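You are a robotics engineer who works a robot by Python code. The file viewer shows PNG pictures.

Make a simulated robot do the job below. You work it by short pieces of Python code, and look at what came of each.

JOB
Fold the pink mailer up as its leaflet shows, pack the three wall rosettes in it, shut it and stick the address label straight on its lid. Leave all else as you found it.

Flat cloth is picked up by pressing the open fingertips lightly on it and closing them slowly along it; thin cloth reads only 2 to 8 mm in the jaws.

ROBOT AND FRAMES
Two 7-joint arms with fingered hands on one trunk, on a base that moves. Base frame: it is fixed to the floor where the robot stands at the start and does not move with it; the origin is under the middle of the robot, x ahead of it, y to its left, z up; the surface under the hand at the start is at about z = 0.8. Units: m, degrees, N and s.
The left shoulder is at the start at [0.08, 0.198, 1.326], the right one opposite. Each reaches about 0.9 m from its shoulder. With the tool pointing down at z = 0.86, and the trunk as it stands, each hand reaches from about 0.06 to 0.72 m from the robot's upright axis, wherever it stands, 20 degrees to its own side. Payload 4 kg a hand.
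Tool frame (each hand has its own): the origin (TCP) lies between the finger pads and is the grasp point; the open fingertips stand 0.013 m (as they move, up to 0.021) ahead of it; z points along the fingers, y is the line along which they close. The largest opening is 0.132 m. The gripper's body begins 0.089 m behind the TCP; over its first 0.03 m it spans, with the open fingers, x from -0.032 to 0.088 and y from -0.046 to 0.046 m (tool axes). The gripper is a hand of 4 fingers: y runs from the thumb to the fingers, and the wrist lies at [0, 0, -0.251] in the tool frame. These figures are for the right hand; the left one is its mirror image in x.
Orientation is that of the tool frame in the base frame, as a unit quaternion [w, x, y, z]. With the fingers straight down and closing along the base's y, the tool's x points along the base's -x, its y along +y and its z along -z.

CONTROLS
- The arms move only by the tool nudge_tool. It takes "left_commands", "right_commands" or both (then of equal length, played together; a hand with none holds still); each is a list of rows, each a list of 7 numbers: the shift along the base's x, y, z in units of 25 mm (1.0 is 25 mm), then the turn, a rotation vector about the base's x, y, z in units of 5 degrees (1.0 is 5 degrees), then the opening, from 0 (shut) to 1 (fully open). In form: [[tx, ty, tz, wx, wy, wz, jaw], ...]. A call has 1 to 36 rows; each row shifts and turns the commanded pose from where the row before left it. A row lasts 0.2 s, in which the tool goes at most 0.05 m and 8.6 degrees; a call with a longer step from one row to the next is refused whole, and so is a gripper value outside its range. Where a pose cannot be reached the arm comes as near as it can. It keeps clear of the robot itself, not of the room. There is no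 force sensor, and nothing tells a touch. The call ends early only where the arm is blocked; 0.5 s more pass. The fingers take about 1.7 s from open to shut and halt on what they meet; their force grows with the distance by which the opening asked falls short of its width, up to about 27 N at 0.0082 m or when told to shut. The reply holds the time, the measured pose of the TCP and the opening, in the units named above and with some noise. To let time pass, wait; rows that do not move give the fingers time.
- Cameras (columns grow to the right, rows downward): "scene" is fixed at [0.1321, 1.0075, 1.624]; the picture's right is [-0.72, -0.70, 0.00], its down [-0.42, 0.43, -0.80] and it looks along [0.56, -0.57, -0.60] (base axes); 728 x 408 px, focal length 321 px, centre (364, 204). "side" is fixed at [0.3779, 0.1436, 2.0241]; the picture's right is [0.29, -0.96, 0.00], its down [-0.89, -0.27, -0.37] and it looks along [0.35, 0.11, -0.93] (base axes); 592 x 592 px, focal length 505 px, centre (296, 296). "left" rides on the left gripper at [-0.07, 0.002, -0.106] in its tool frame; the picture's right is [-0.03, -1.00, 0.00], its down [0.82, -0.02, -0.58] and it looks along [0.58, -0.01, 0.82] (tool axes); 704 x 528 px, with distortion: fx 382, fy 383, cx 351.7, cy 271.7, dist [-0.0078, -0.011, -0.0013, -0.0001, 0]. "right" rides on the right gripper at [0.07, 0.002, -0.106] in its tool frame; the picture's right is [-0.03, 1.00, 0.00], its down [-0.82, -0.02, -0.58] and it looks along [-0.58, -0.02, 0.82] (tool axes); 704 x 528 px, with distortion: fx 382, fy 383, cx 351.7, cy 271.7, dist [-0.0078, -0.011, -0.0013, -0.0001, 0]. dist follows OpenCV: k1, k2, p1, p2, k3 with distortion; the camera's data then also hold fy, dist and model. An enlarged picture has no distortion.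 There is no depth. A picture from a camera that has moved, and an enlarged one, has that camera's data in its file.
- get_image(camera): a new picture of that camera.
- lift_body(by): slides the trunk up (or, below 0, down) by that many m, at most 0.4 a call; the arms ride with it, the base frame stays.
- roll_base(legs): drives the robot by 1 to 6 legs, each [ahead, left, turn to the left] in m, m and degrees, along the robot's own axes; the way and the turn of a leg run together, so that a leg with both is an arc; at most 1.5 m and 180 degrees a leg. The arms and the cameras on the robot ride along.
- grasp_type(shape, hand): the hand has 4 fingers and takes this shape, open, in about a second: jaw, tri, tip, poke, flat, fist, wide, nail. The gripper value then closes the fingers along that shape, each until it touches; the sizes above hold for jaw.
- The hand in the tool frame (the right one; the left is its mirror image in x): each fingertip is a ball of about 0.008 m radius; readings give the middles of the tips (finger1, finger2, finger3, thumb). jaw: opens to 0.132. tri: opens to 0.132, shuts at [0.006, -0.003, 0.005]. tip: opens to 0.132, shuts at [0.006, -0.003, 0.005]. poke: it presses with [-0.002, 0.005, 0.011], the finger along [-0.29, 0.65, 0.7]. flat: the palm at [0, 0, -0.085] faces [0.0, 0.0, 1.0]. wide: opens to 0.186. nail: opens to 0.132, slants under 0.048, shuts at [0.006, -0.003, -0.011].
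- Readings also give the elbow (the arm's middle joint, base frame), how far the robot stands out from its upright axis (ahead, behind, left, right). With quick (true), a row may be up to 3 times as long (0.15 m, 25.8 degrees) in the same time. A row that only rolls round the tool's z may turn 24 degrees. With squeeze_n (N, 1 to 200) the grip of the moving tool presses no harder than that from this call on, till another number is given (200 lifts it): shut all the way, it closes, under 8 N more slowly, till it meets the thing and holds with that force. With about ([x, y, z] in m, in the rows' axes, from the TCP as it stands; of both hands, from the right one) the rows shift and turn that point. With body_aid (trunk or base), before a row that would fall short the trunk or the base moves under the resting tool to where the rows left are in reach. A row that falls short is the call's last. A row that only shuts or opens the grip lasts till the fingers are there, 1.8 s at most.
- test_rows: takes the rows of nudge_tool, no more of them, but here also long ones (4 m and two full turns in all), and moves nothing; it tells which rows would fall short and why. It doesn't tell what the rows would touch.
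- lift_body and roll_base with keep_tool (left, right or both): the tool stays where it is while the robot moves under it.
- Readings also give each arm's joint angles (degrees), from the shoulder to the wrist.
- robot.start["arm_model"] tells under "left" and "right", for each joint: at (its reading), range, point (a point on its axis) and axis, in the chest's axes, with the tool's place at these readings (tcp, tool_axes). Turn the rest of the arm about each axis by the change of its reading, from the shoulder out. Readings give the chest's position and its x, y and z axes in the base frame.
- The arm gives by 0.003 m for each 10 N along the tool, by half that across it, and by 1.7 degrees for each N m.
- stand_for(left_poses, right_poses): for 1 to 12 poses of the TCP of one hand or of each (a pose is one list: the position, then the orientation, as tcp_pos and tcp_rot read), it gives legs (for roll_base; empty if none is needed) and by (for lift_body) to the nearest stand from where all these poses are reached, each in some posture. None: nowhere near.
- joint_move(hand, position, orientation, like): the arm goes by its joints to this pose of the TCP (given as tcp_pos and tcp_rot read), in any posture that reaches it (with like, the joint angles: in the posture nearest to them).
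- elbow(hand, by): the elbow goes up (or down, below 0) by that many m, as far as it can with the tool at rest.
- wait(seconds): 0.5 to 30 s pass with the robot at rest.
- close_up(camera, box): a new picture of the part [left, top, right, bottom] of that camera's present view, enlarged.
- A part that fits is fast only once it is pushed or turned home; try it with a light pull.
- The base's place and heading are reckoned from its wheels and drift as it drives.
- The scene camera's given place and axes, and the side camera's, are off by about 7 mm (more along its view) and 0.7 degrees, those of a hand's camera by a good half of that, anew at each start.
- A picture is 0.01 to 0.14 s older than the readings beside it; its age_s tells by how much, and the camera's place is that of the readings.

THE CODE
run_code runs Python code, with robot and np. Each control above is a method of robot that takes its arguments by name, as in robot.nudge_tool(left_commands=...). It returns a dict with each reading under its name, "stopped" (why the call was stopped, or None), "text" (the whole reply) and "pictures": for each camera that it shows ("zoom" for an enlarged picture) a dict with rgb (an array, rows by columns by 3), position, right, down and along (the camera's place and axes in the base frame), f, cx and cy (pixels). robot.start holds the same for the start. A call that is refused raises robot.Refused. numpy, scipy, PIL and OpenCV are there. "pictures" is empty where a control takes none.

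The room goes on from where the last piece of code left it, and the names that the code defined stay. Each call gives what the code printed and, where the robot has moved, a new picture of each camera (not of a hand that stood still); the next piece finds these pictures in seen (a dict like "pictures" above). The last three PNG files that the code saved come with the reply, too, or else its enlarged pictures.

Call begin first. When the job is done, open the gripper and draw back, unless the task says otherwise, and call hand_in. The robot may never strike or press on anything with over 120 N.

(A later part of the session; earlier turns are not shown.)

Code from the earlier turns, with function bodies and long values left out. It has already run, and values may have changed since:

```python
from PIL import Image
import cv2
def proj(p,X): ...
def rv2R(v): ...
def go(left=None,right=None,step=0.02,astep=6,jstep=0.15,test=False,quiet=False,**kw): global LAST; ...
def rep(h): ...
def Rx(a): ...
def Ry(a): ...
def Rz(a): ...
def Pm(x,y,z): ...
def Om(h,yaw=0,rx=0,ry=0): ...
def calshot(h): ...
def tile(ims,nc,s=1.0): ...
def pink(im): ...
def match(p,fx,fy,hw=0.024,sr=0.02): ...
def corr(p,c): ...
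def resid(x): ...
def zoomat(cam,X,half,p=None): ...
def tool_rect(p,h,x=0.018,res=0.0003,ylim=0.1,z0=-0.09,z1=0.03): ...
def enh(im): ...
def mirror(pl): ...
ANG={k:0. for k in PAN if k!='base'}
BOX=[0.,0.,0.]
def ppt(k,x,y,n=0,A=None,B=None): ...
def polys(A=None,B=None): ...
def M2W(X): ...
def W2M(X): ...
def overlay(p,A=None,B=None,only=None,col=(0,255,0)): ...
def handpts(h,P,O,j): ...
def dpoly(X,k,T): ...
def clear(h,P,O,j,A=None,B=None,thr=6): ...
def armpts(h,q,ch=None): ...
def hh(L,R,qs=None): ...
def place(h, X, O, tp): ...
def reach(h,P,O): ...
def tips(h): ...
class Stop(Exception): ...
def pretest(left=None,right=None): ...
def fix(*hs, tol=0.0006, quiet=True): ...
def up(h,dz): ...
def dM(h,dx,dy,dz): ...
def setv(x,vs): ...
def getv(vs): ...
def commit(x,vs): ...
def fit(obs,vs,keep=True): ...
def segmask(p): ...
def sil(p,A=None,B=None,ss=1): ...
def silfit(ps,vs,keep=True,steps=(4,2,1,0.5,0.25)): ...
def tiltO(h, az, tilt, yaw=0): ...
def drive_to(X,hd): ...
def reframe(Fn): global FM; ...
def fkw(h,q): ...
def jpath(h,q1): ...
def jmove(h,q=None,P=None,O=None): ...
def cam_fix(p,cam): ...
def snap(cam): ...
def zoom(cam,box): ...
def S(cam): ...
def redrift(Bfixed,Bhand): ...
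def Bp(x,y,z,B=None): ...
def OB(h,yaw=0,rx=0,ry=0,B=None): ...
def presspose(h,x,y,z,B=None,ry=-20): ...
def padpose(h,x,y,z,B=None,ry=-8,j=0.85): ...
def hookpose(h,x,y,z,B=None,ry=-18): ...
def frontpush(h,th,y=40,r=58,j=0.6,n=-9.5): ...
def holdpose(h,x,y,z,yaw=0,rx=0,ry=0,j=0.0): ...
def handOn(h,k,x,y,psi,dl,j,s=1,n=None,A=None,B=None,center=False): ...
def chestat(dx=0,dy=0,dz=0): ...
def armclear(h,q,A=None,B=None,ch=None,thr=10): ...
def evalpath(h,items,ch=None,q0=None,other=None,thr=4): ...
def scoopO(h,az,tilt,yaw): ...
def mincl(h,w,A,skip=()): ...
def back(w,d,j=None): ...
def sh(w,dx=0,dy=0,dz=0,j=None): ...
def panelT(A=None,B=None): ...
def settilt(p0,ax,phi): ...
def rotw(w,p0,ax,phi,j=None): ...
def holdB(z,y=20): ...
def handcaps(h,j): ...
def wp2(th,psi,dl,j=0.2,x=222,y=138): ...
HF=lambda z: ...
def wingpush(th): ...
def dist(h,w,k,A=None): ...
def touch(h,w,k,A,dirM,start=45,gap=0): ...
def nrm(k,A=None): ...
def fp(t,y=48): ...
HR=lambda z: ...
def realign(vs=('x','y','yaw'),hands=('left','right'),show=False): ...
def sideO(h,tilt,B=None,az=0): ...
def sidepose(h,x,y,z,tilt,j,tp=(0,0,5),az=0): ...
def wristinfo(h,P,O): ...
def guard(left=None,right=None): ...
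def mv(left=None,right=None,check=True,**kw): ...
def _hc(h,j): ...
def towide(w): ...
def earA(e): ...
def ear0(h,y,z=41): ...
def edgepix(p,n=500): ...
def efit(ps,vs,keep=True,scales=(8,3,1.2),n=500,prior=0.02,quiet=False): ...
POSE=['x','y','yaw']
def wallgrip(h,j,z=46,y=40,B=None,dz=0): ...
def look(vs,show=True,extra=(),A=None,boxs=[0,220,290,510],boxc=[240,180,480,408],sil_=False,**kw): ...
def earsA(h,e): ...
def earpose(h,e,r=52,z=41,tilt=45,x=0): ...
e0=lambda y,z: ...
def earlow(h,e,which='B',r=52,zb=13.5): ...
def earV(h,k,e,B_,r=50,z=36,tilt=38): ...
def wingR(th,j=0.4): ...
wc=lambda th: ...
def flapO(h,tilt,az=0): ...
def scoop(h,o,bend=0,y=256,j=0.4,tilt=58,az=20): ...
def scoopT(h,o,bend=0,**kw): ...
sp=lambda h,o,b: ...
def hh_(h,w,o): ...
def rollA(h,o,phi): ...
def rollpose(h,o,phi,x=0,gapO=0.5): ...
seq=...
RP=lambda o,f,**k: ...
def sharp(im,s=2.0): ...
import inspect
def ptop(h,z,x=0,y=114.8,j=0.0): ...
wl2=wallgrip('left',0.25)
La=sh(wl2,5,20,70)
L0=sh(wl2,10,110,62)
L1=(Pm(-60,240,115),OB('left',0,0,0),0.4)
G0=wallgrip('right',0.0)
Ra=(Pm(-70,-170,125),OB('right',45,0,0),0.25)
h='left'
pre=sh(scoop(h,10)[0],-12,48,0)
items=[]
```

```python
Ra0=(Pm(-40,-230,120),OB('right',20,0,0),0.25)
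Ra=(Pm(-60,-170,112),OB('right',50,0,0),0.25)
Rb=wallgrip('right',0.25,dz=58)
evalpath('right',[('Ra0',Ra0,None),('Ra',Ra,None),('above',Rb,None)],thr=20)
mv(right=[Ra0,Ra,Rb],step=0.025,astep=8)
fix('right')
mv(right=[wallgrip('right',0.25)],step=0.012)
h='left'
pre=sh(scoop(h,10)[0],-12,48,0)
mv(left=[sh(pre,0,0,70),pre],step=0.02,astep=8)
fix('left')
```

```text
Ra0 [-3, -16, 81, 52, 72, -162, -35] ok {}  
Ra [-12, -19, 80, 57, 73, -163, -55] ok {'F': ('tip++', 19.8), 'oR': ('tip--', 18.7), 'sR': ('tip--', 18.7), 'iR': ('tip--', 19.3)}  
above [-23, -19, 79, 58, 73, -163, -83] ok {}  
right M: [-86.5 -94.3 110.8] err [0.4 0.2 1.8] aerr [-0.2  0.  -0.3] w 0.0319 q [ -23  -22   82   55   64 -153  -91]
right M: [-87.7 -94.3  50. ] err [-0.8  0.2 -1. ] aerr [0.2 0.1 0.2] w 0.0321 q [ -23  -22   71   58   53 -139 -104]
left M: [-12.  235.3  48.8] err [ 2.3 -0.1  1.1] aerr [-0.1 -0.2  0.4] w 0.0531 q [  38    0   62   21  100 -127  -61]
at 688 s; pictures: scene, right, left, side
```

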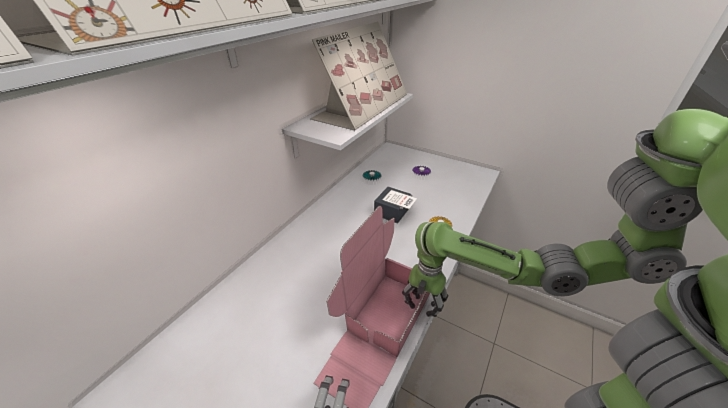

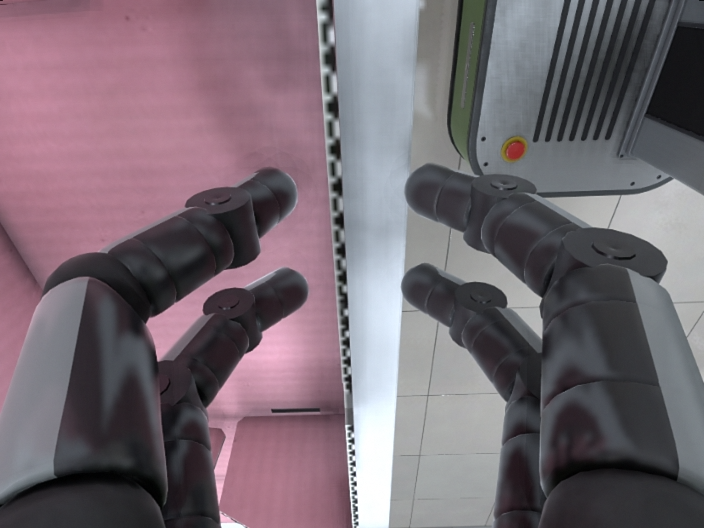

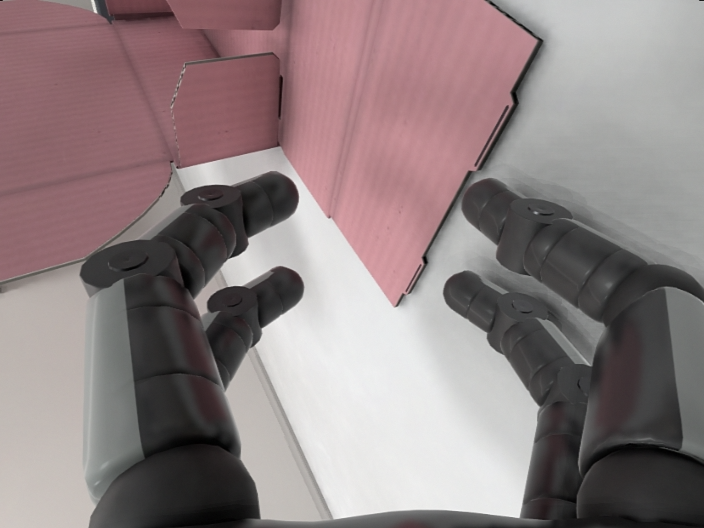

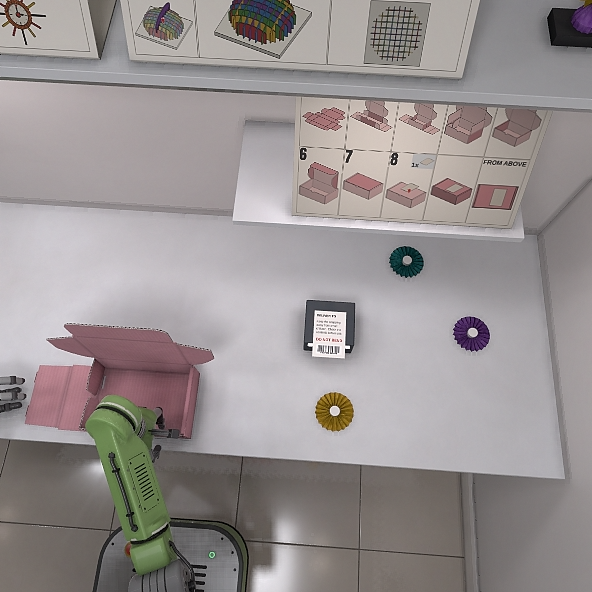

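```python
G0=wallgrip('right',0.0)
mv(right=[G0],jstep=0.08)
pv=Bp(0,-135,0); axv=Bp(1,0,0)-Bp(0,0,0)
mv(right=[rotw(G0,pv,axv,a) for a in (2,4,6.3)],step=0.004,astep=1.5)
robot.wait(seconds=0.5)
zl=snap('left')
```

```text
right M: [-88.  -94.2  50. ] err [-1.1  0.3 -1. ] aerr [0.2 0.1 0.1] w 0.0136 q [ -23  -22   73   58   54 -140 -103]
right M: [-87.7 -99.7  60.1] err [-0.7  1.  -1. ] aerr [0.  0.2 0.1] w 0.0135 q [ -18  -25   74   61   59 -139 -106]
at 692 s; pictures: scene, right, side
```

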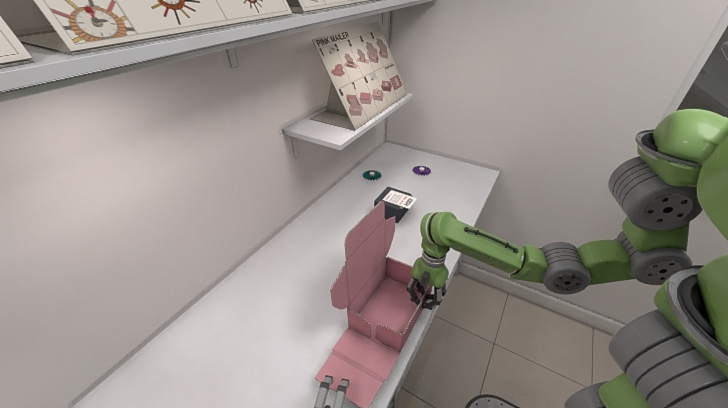

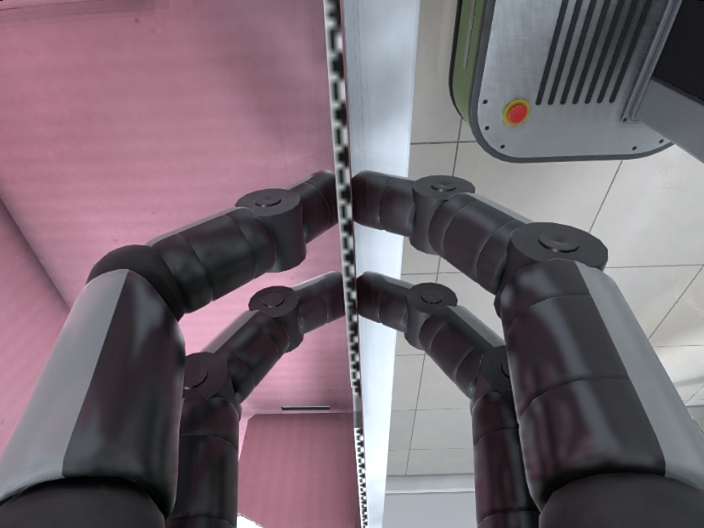

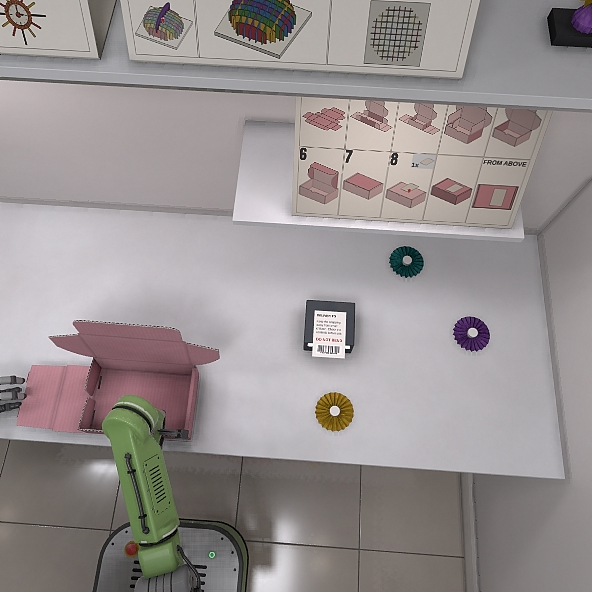

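```python
zl=snap('left')
im=np.ascontiguousarray(np.asarray(zl['rgb']).astype(np.uint8)).copy()
R=rv2R(axv/np.linalg.norm(axv)*np.radians(6.3))
for k in ['iL','oL','base']:
    pl=polys()[k]; pl=(pl-pv)@R.T+pv
    if k=='iL': print(pl.round(0))
    for a,b in zip(pl,np.roll(pl,-1,0)):
        uv=proj(zl,M2W(np.linspace(a,b,8))); cv2.polylines(im,[(uv*16).astype(np.int32)],False,(0,255,0),1,cv2.LINE_AA,4)
print(tips('left'))
Image.fromarray(im).save('a.png')
```

```text
[[-82. 145.  38.]
 [ 67. 144.  38.]
 [ 65. 220.  47.]
 [ 48. 220.  47.]
 [ 46. 223.  47.]
 [ 21. 223.  47.]
 [ 19. 220.  47.]
 [-33. 220.  47.]
 [-35. 223.  47.]
 [-60. 223.  47.]
 [-62. 220.  47.]
 [-78. 220.  47.]]
[[-24.7281 206.753   74.7012]
 [  9.2206 218.1415  74.4167]
 [ -2.3291 252.4087  17.2971]
 [-35.942  240.6788  16.9566]]
at 692 s; pictures: a.png
```

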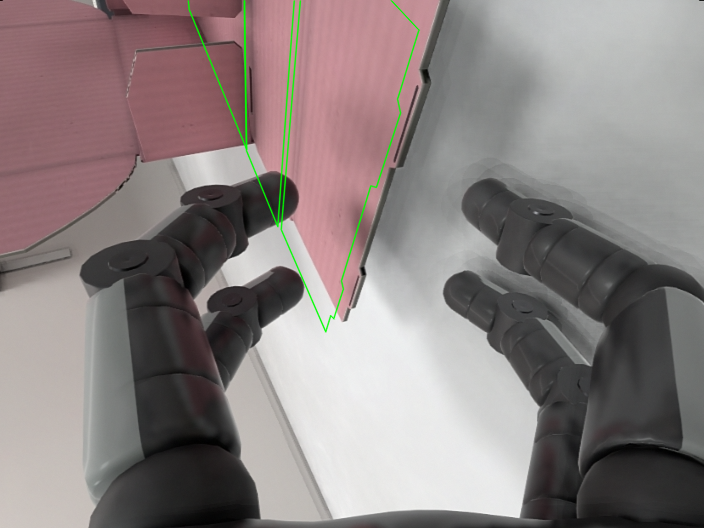

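```python
h='left'
s10=scoop(h,10)[0]
mv(left=[sh(s10,0,0,1)],step=0.008)
mv(left=[sh(s10,0,0,4)]*1,right=[rotw(G0,pv,axv,3)],step=0.004,astep=1.5)
mv(right=[G0,sh(G0,0,0,-2)],step=0.004,astep=1.5)
mv(left=[sp(h,o,b) for o,b in [(15,2),(20,4),(27,5),(34,6),(41,6),(48,6)]],step=0.008)
ANG.update(oL=48,sL=3,iL=3)
zs=zoom('side',[0,220,290,510]); sz=zoom('scene',[240,180,480,408])
tile([overlay(zs),overlay(sz)],2).save('a.png')
```

```text
left M: [ -2.7 186.7  48.2] err [-0.5 -0.8 -0.5] aerr [ 0.  -0.1  0. ] w 0.0531 q [  32   -6   65   25   98 -121  -60]
left M: [ -1.8 186.9  50.7] err [ 0.5 -0.6 -1. ] aerr [ 0.  -0.1  0. ] w 0.0532 q [  32   -6   65   25   98 -121  -60]
right M: [-86.4 -97.   55. ] err [ 0.6  0.3 -0.9] aerr [0.3 0.1 0.2] w 0.0134 q [ -20  -24   74   60   57 -139 -105]
right M: [-87.9 -96.4  48.7] err [-1.  -2.  -0.3] aerr [ 0.   0.  -0.1] w 0.0134 q [ -23  -22   73   58   54 -140 -103]
left M: [ -4.5 139.  138.6] err [ 1.6 -1.   0.6] aerr [-0.1 -0.2  0.3] w 0.0534 q [  25   -2   77   16  110 -140  -46]
at 699 s; pictures: scene, right, left, side, a.png
```

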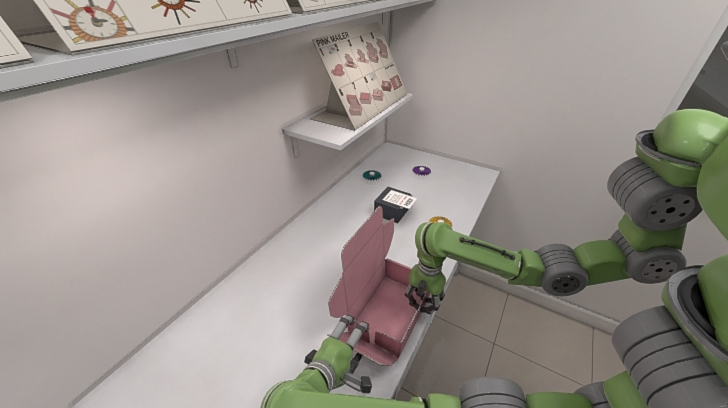

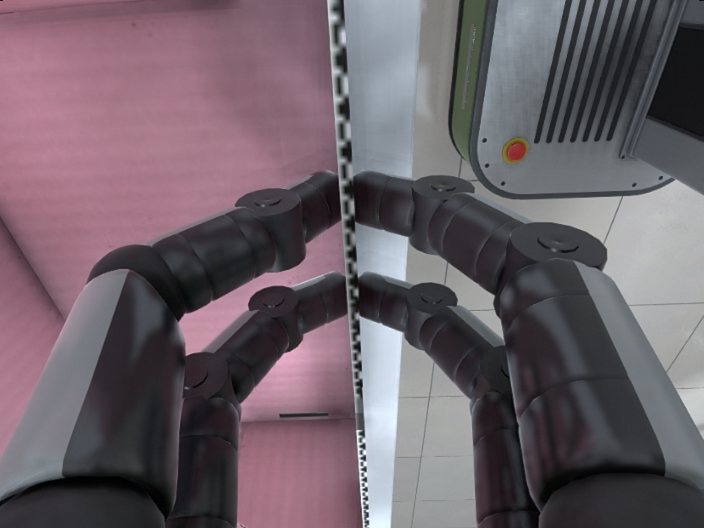

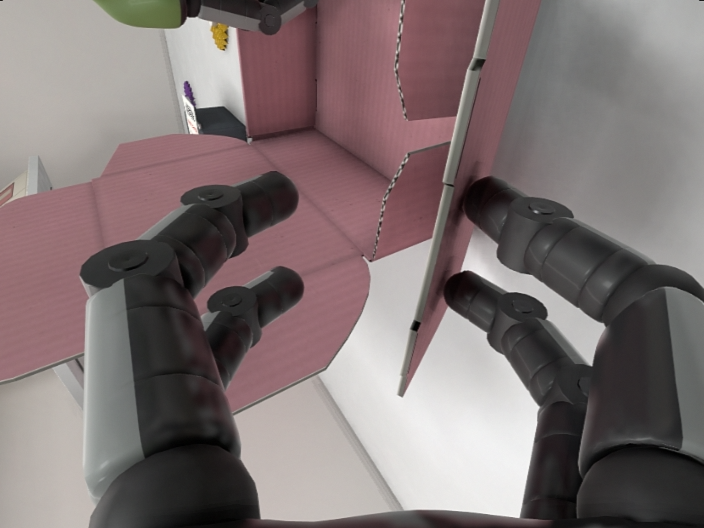

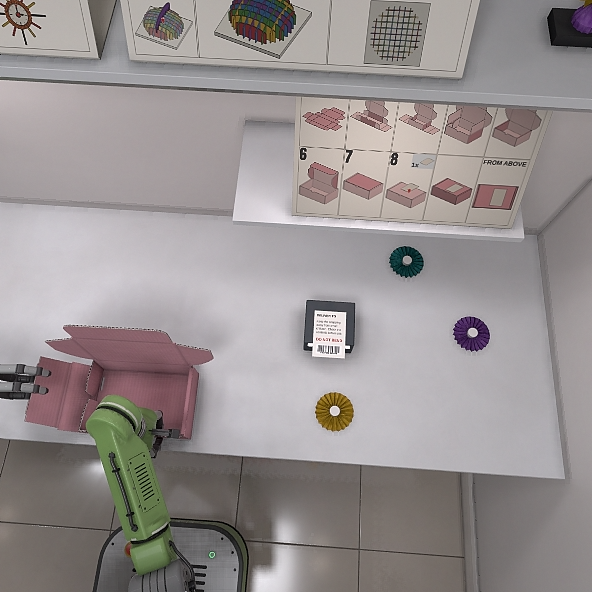

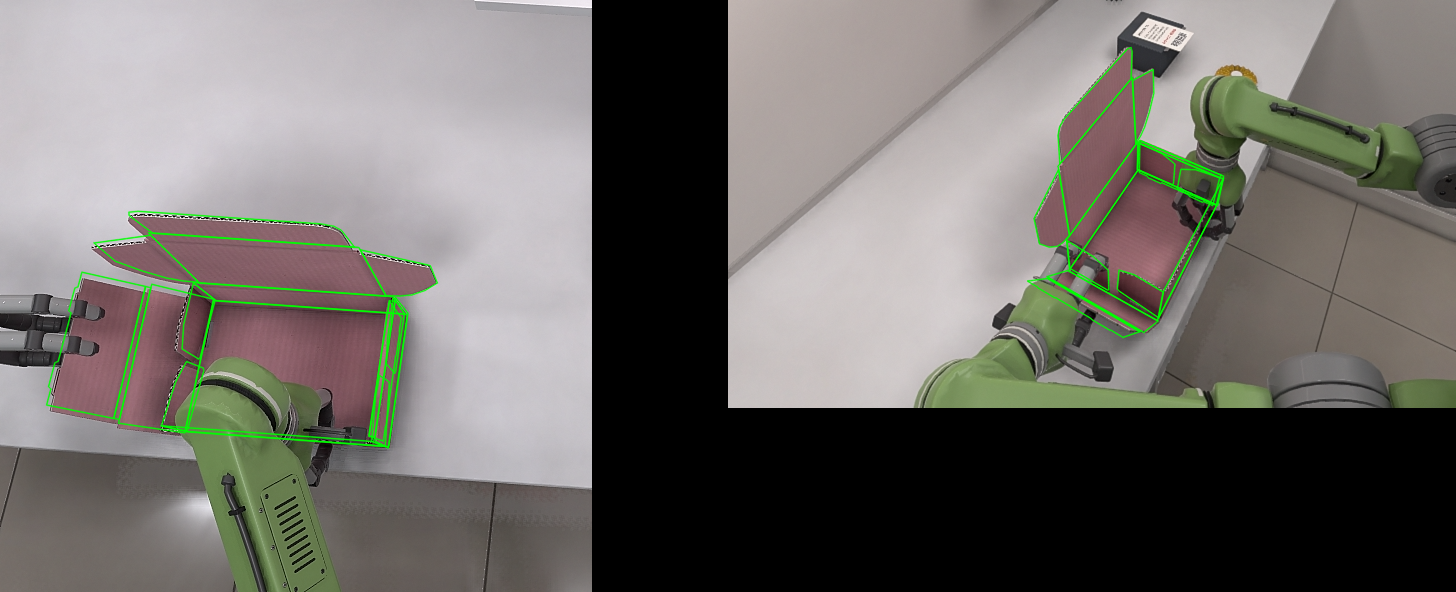

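```python
mv(left=[sp(h,o,b) for o,b in [(55,6),(62,7),(69,7),(76,8),(82,8),(88,9)]],step=0.008)
z1=snap('left'); r1=snap('right')
mv(left=[sp(h,o,b) for o,b in [(90,14),(90,20)]],step=0.006)
z2=snap('left'); r2=snap('right')
mv(left=[sp(h,o,b) for o,b in [(90,10),(82,8),(72,7),(62,7),(55,6),(48,6)]],step=0.012)
mv(left=[sh(sp(h,48,6),0,45,-10)],step=0.012)
ANG.update(oL=58,sL=3,iL=3)
ps=look(list(POSE)+['oL','sL','iL','eFL','eBL'],prior=0.5,show=False)
tile([z1['rgb'],r1['rgb'],z2['rgb'],r2['rgb'],overlay(ps[0]),overlay(ps[1])],2,0.9).save('a.png')
```

```text
left M: [ -8.4  43.1 172.3] err [-0.5 -2.1  0.7] aerr [ 0. -0. -0.] w 0.052 q [  14   -8   85   20  109 -134  -41]
left M: [ -6.9  17.1 164.8] err [ 1.  -2.3  0.6] aerr [ 0. -0. -0.] w 0.0536 q [  10  -10   84   23  106 -130  -43]
left M: [ -5.7 139.3 137.6] err [ 0.4 -0.7 -0.4] aerr [-0.   0.2  0.1] w 0.0541 q [  26   -2   78   16  111 -140  -46]
left M: [ -5.6 183.2 129.6] err [ 0.5 -1.8  1.6] aerr [-0.   0.1  0.1] w 0.0541 q [  30    6   72   11  112 -145  -48]
{'x': -10.6, 'y': -55.6, 'yaw': 0.1, 'oL': 59.6, 'sL': -27.8, 'iL': 38.4, 'eFL': 89.6, 'eBL': 84.6} median px 0.5
at 709 s; pictures: scene, left, side, a.png
```

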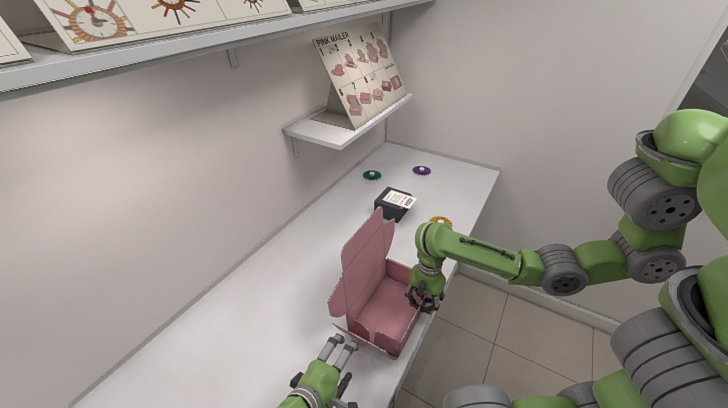

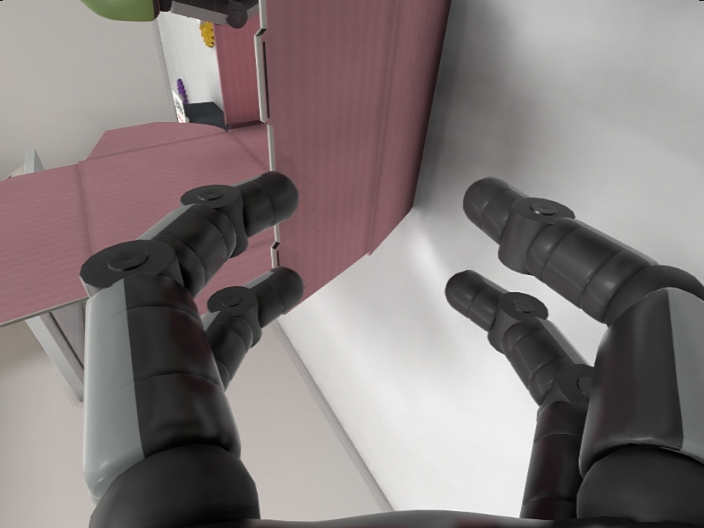

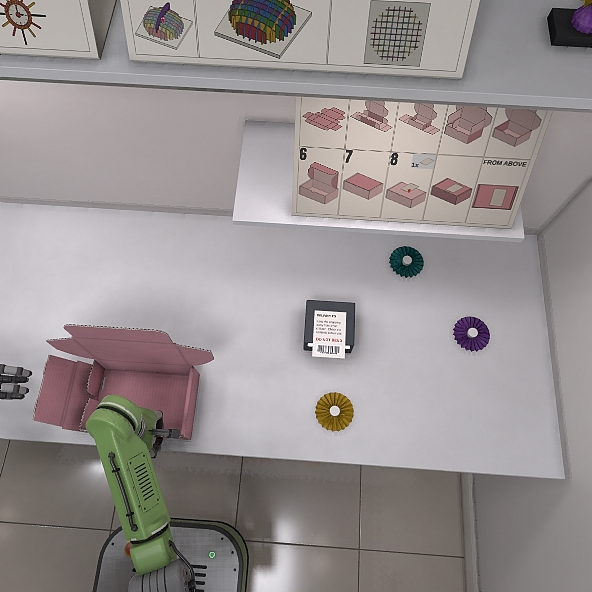

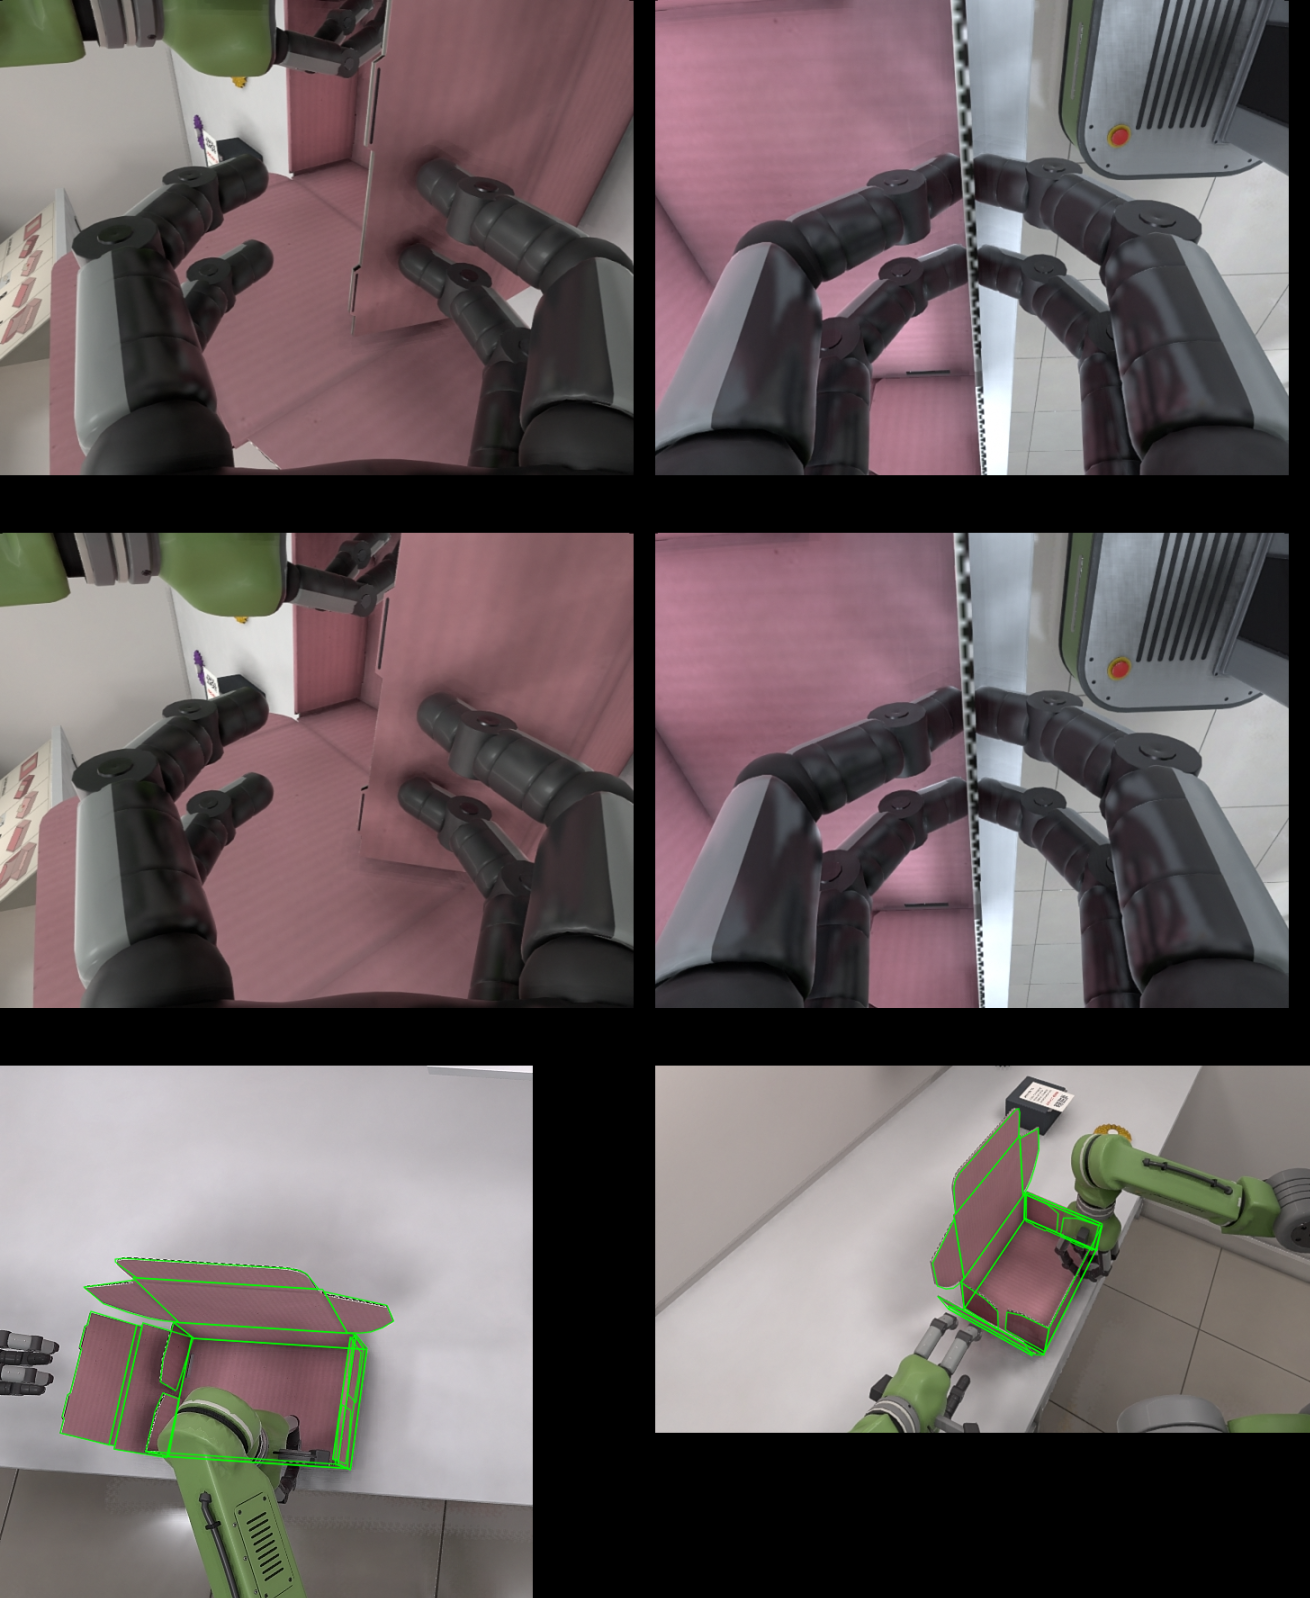

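```python
ANG.update(oL=59,sL=5,iL=5)
h='left'
w0=rollpose(h,50,8)[0]
print(clear(h,*sh(w0,0,25,0),thr=15),clear(h,*w0,thr=15))
mv(left=[sh(w0,0,25,0)],step=0.012,jstep=0.1)
fix('left')
mv(left=[w0]+[rollpose(h,o,p)[0] for o,p in seq[1:8]],step=0.007,jstep=0.1)
ANG.update(rollA(h,90,75))
zs=zoom('side',[0,220,290,510]); sz=zoom('scene',[240,180,480,408]); r1=snap('right')
tile([overlay(zs),overlay(sz)],2).save('a.png')
```

```text
{} {}
left M: [ -9.6 203.4  70.2] err [ 1.4 -0.9  0.1] aerr [-0.1 -0.1  0.1] w 0.0718 q [  31   16   54   13  108 -145  -58]
left M: [-10.4  45.9  80.6] err [0.3 1.1 0.3] aerr [-0.1  0.4 -0.2] w 0.0699 q [   9  -10   74   32   90 -128  -46]
at 718 s; pictures: scene, left, side, a.png
```

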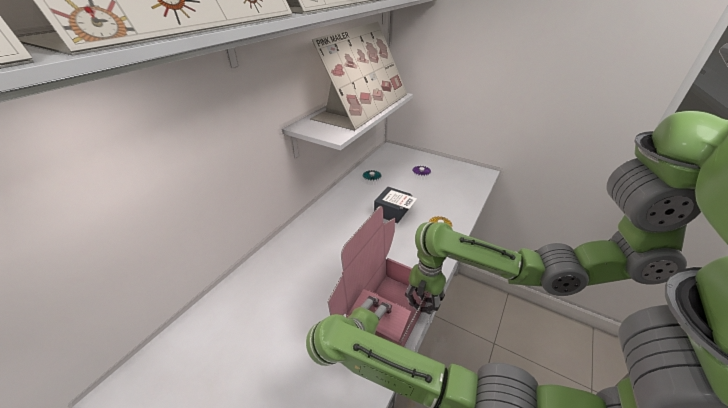

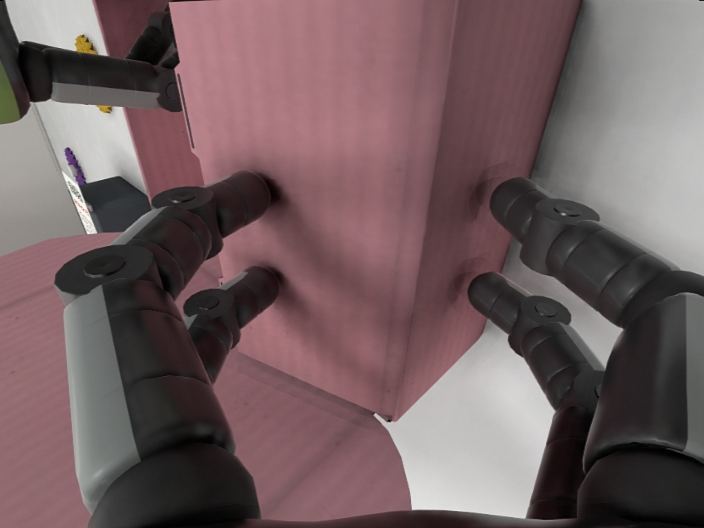

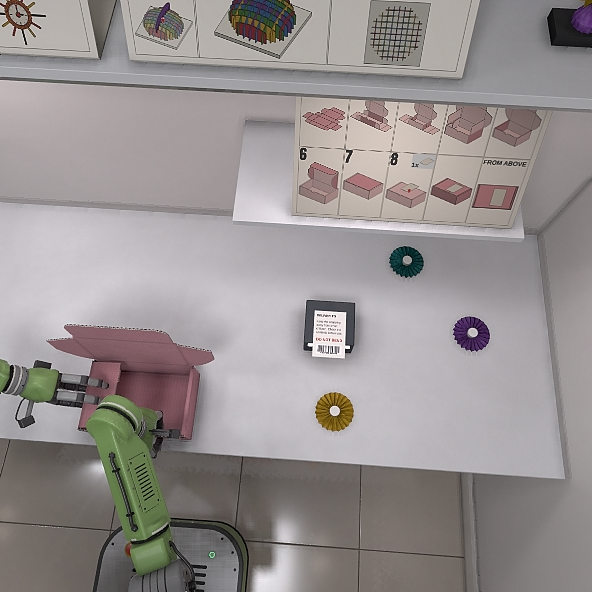

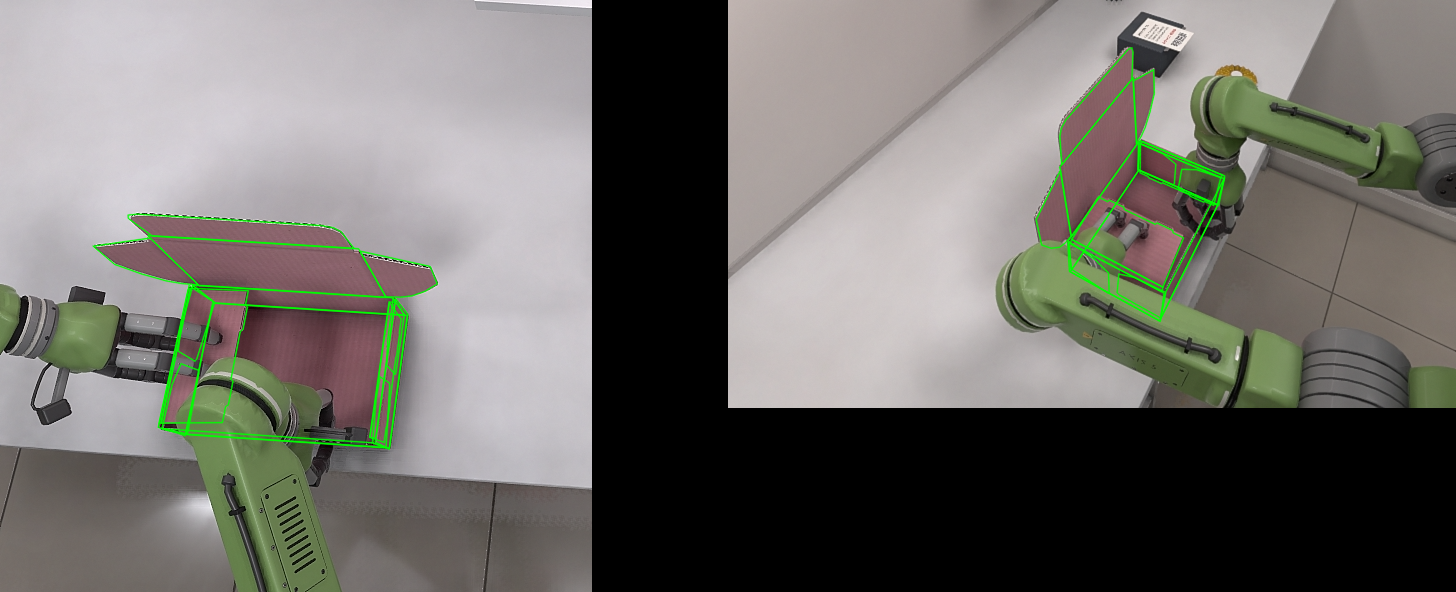

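```python
mv(left=[rollpose(h,90,p)[0] for p in (82,90,98,105,112,120,128,135,142,150)],step=0.006,jstep=0.1)
ANG.update(rollA(h,90,150))
r1=snap('right'); a=zoom('right',[200,360,400,510])
zs=zoom('side',[0,220,290,510])
tile([a['rgb'],overlay(zs)],2).save('a.png')
```

```text
left M: [-10.6  49.   39.3] err [0.2 1.9 2.6] aerr [0.1 0.2 0. ] w 0.0363 q [  -7  -10   73   39   54 -126  -37]
at 721 s; pictures: scene, left, side, a.png
```

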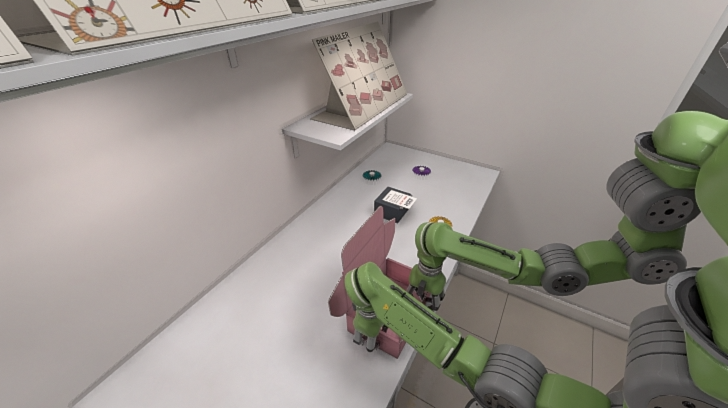

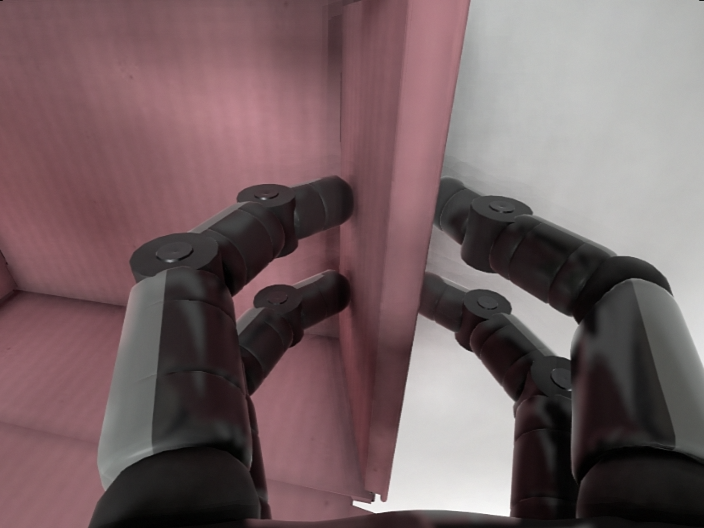

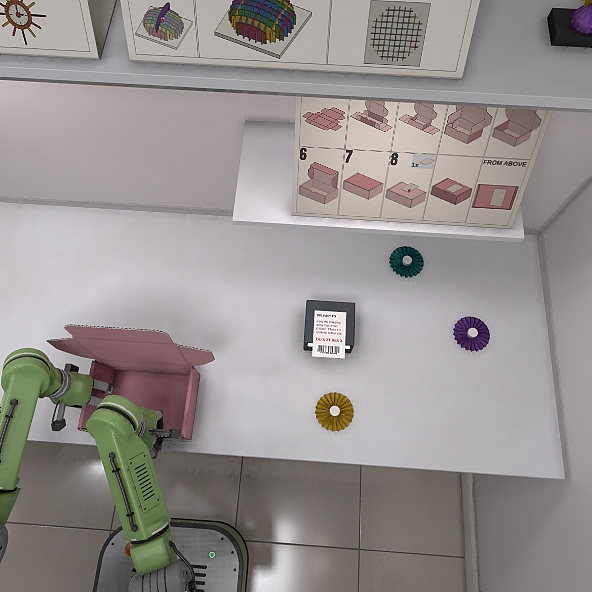

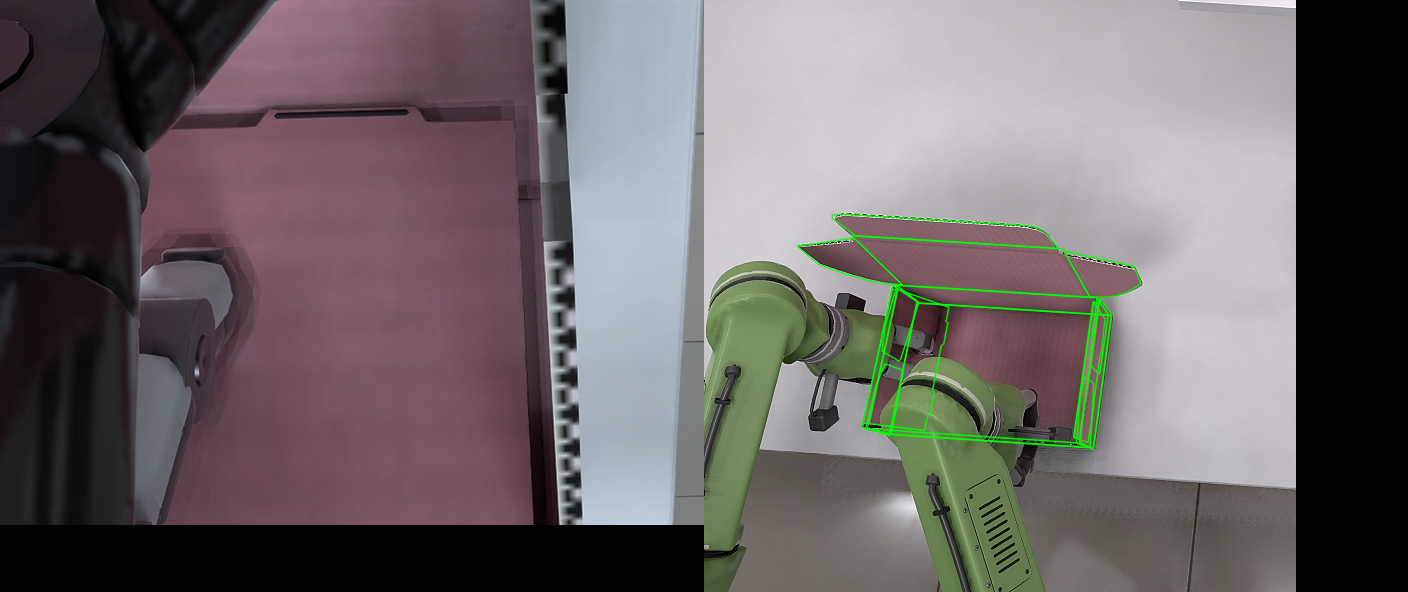

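```python
ims=[]
mv(left=[rollpose(h,90,p)[0] for p in (158,165,172)],step=0.004,jstep=0.1)
ims.append(zoom('right',[250,375,370,465])['rgb'])
w179=rollpose(h,90,179)[0]
mv(left=[w179],step=0.004,jstep=0.1)
ims.append(zoom('right',[250,375,370,465])['rgb'])
mv(left=[sh(w179,0,0,0,0.0)],step=0.004,jstep=0.1)
robot.wait(seconds=0.5)
ims.append(zoom('right',[250,375,370,465])['rgb'])
ims.append(snap('left')['rgb'])
tile(ims,2).save('a.png')
```

```text
left M: [-10.4  56.7  30.5] err [0.4 1.  1.9] aerr [-0.2  0.1  0.1] w 0.0203 q [ -11   -9   72   39   46 -126  -34]
left M: [-9.4 56.5 28.5] err [ 1.3 -2.4  1.5] aerr [0.1 0.1 0.2] w 0.018 q [ -12   -8   71   38   44 -127  -33]
left M: [-9.4 56.4 28.4] err [ 1.3 -2.5  1.4] aerr [0.1 0.1 0.3] w 0.018 q [ -12   -8   71   38   44 -127  -33]
at 725 s; pictures: scene, left, side, a.png
```

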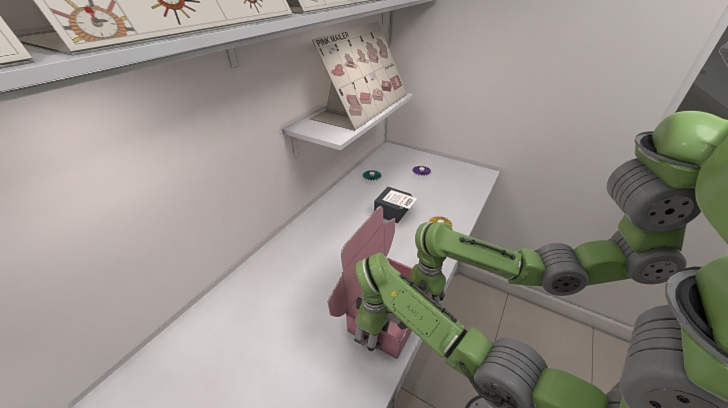

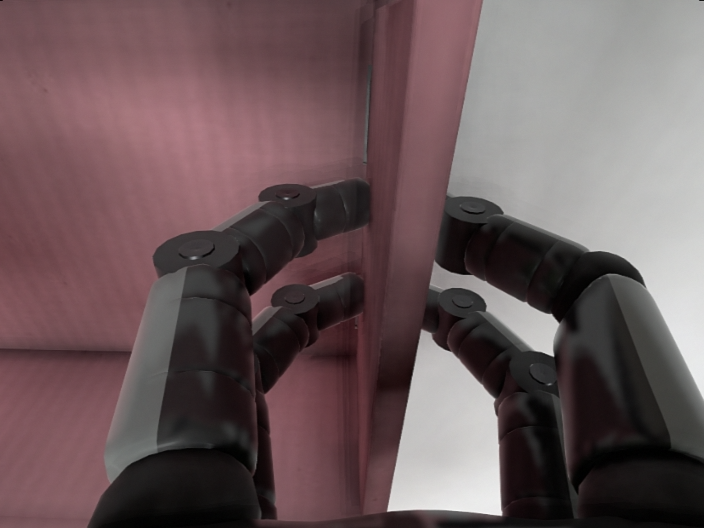

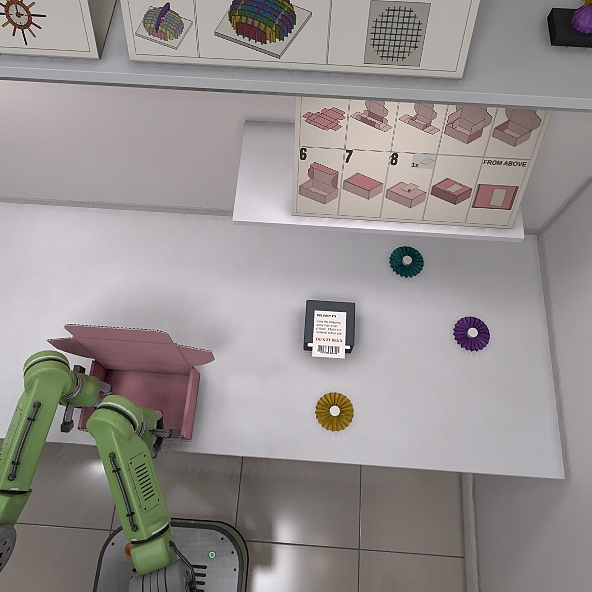

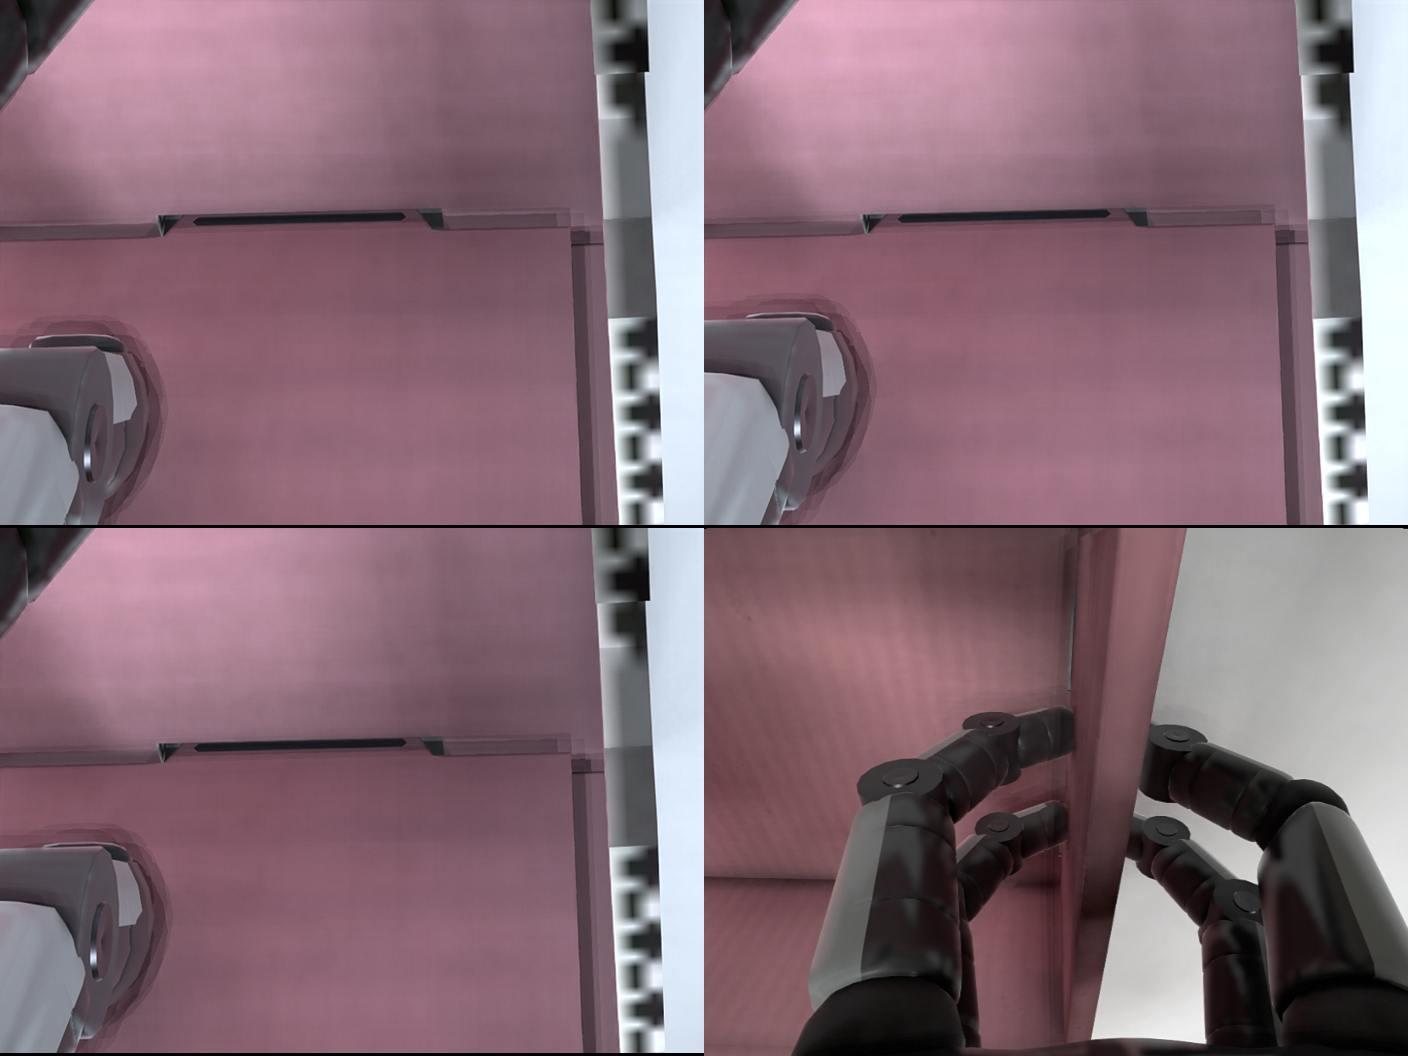

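```python
ANG.update(oL=90,sL=90,iL=90)
ims=[]
mv(left=[sh(w179,0,0,0,0.22)],step=0.004,jstep=0.06)
ims.append(zoom('right',[250,375,370,465])['rgb'])
w1=sh(w179,0,0,0,0.33)
mv(left=[w1,sh(w1,0,0,40),sh(w1,0,0,85)],step=0.01,jstep=0.1)
ims.append(zoom('right',[250,375,370,465])['rgb'])
evalpath('left',[('p',ptop('left',105,-10),None)],other=G0)
mv(left=[ptop('left',105,-10)],jstep=0.15,step=0.01)
fix('left')
mv(left=[ptop('left',83,-10)],step=0.004)
ims.append(zoom('right',[250,375,370,465])['rgb'])
mv(left=[ptop('left',105,-10)],step=0.006)
ims.append(zoom('right',[250,375,370,465])['rgb'])
tile(ims,2).save('a.png')
```

```text
left M: [-10.7  60.9  27.7] err [0.1 2.1 0.7] aerr [ 0.2  0.2 -0. ] w 0.0262 q [ -12   -9   71   39   44 -127  -34]
left M: [-10.6  60.  114. ] err [0.2 1.1 2. ] aerr [ 0.2  0.2 -0. ] w 0.0442 q [ -12   -8   85   32   54 -142  -23]
p [-11, -12, 86, 35, 55, -141, -24] ok {}  (69.8, 'palm', 'blk')
left M: [-19.1  59.5 111.5] err [1.7 0.3 1.5] aerr [0.4 0.4 0.1] w 0.016 q [ -12  -11   87   34   55 -142  -23]
left M: [-21.3  60.1  94.1] err [-0.6  0.9  6.1] aerr [-0.4 -0.3 -0.2] w 0.0 q [ -11  -13   84   37   53 -138  -26]
left M: [-22.8  61.3 108.9] err [-2.   2.1 -1.1] aerr [-0.3  0.  -0.2] w 0.0 q [ -11  -13   88   35   55 -141  -24]
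at 736 s; pictures: scene, left, side, a.png
```

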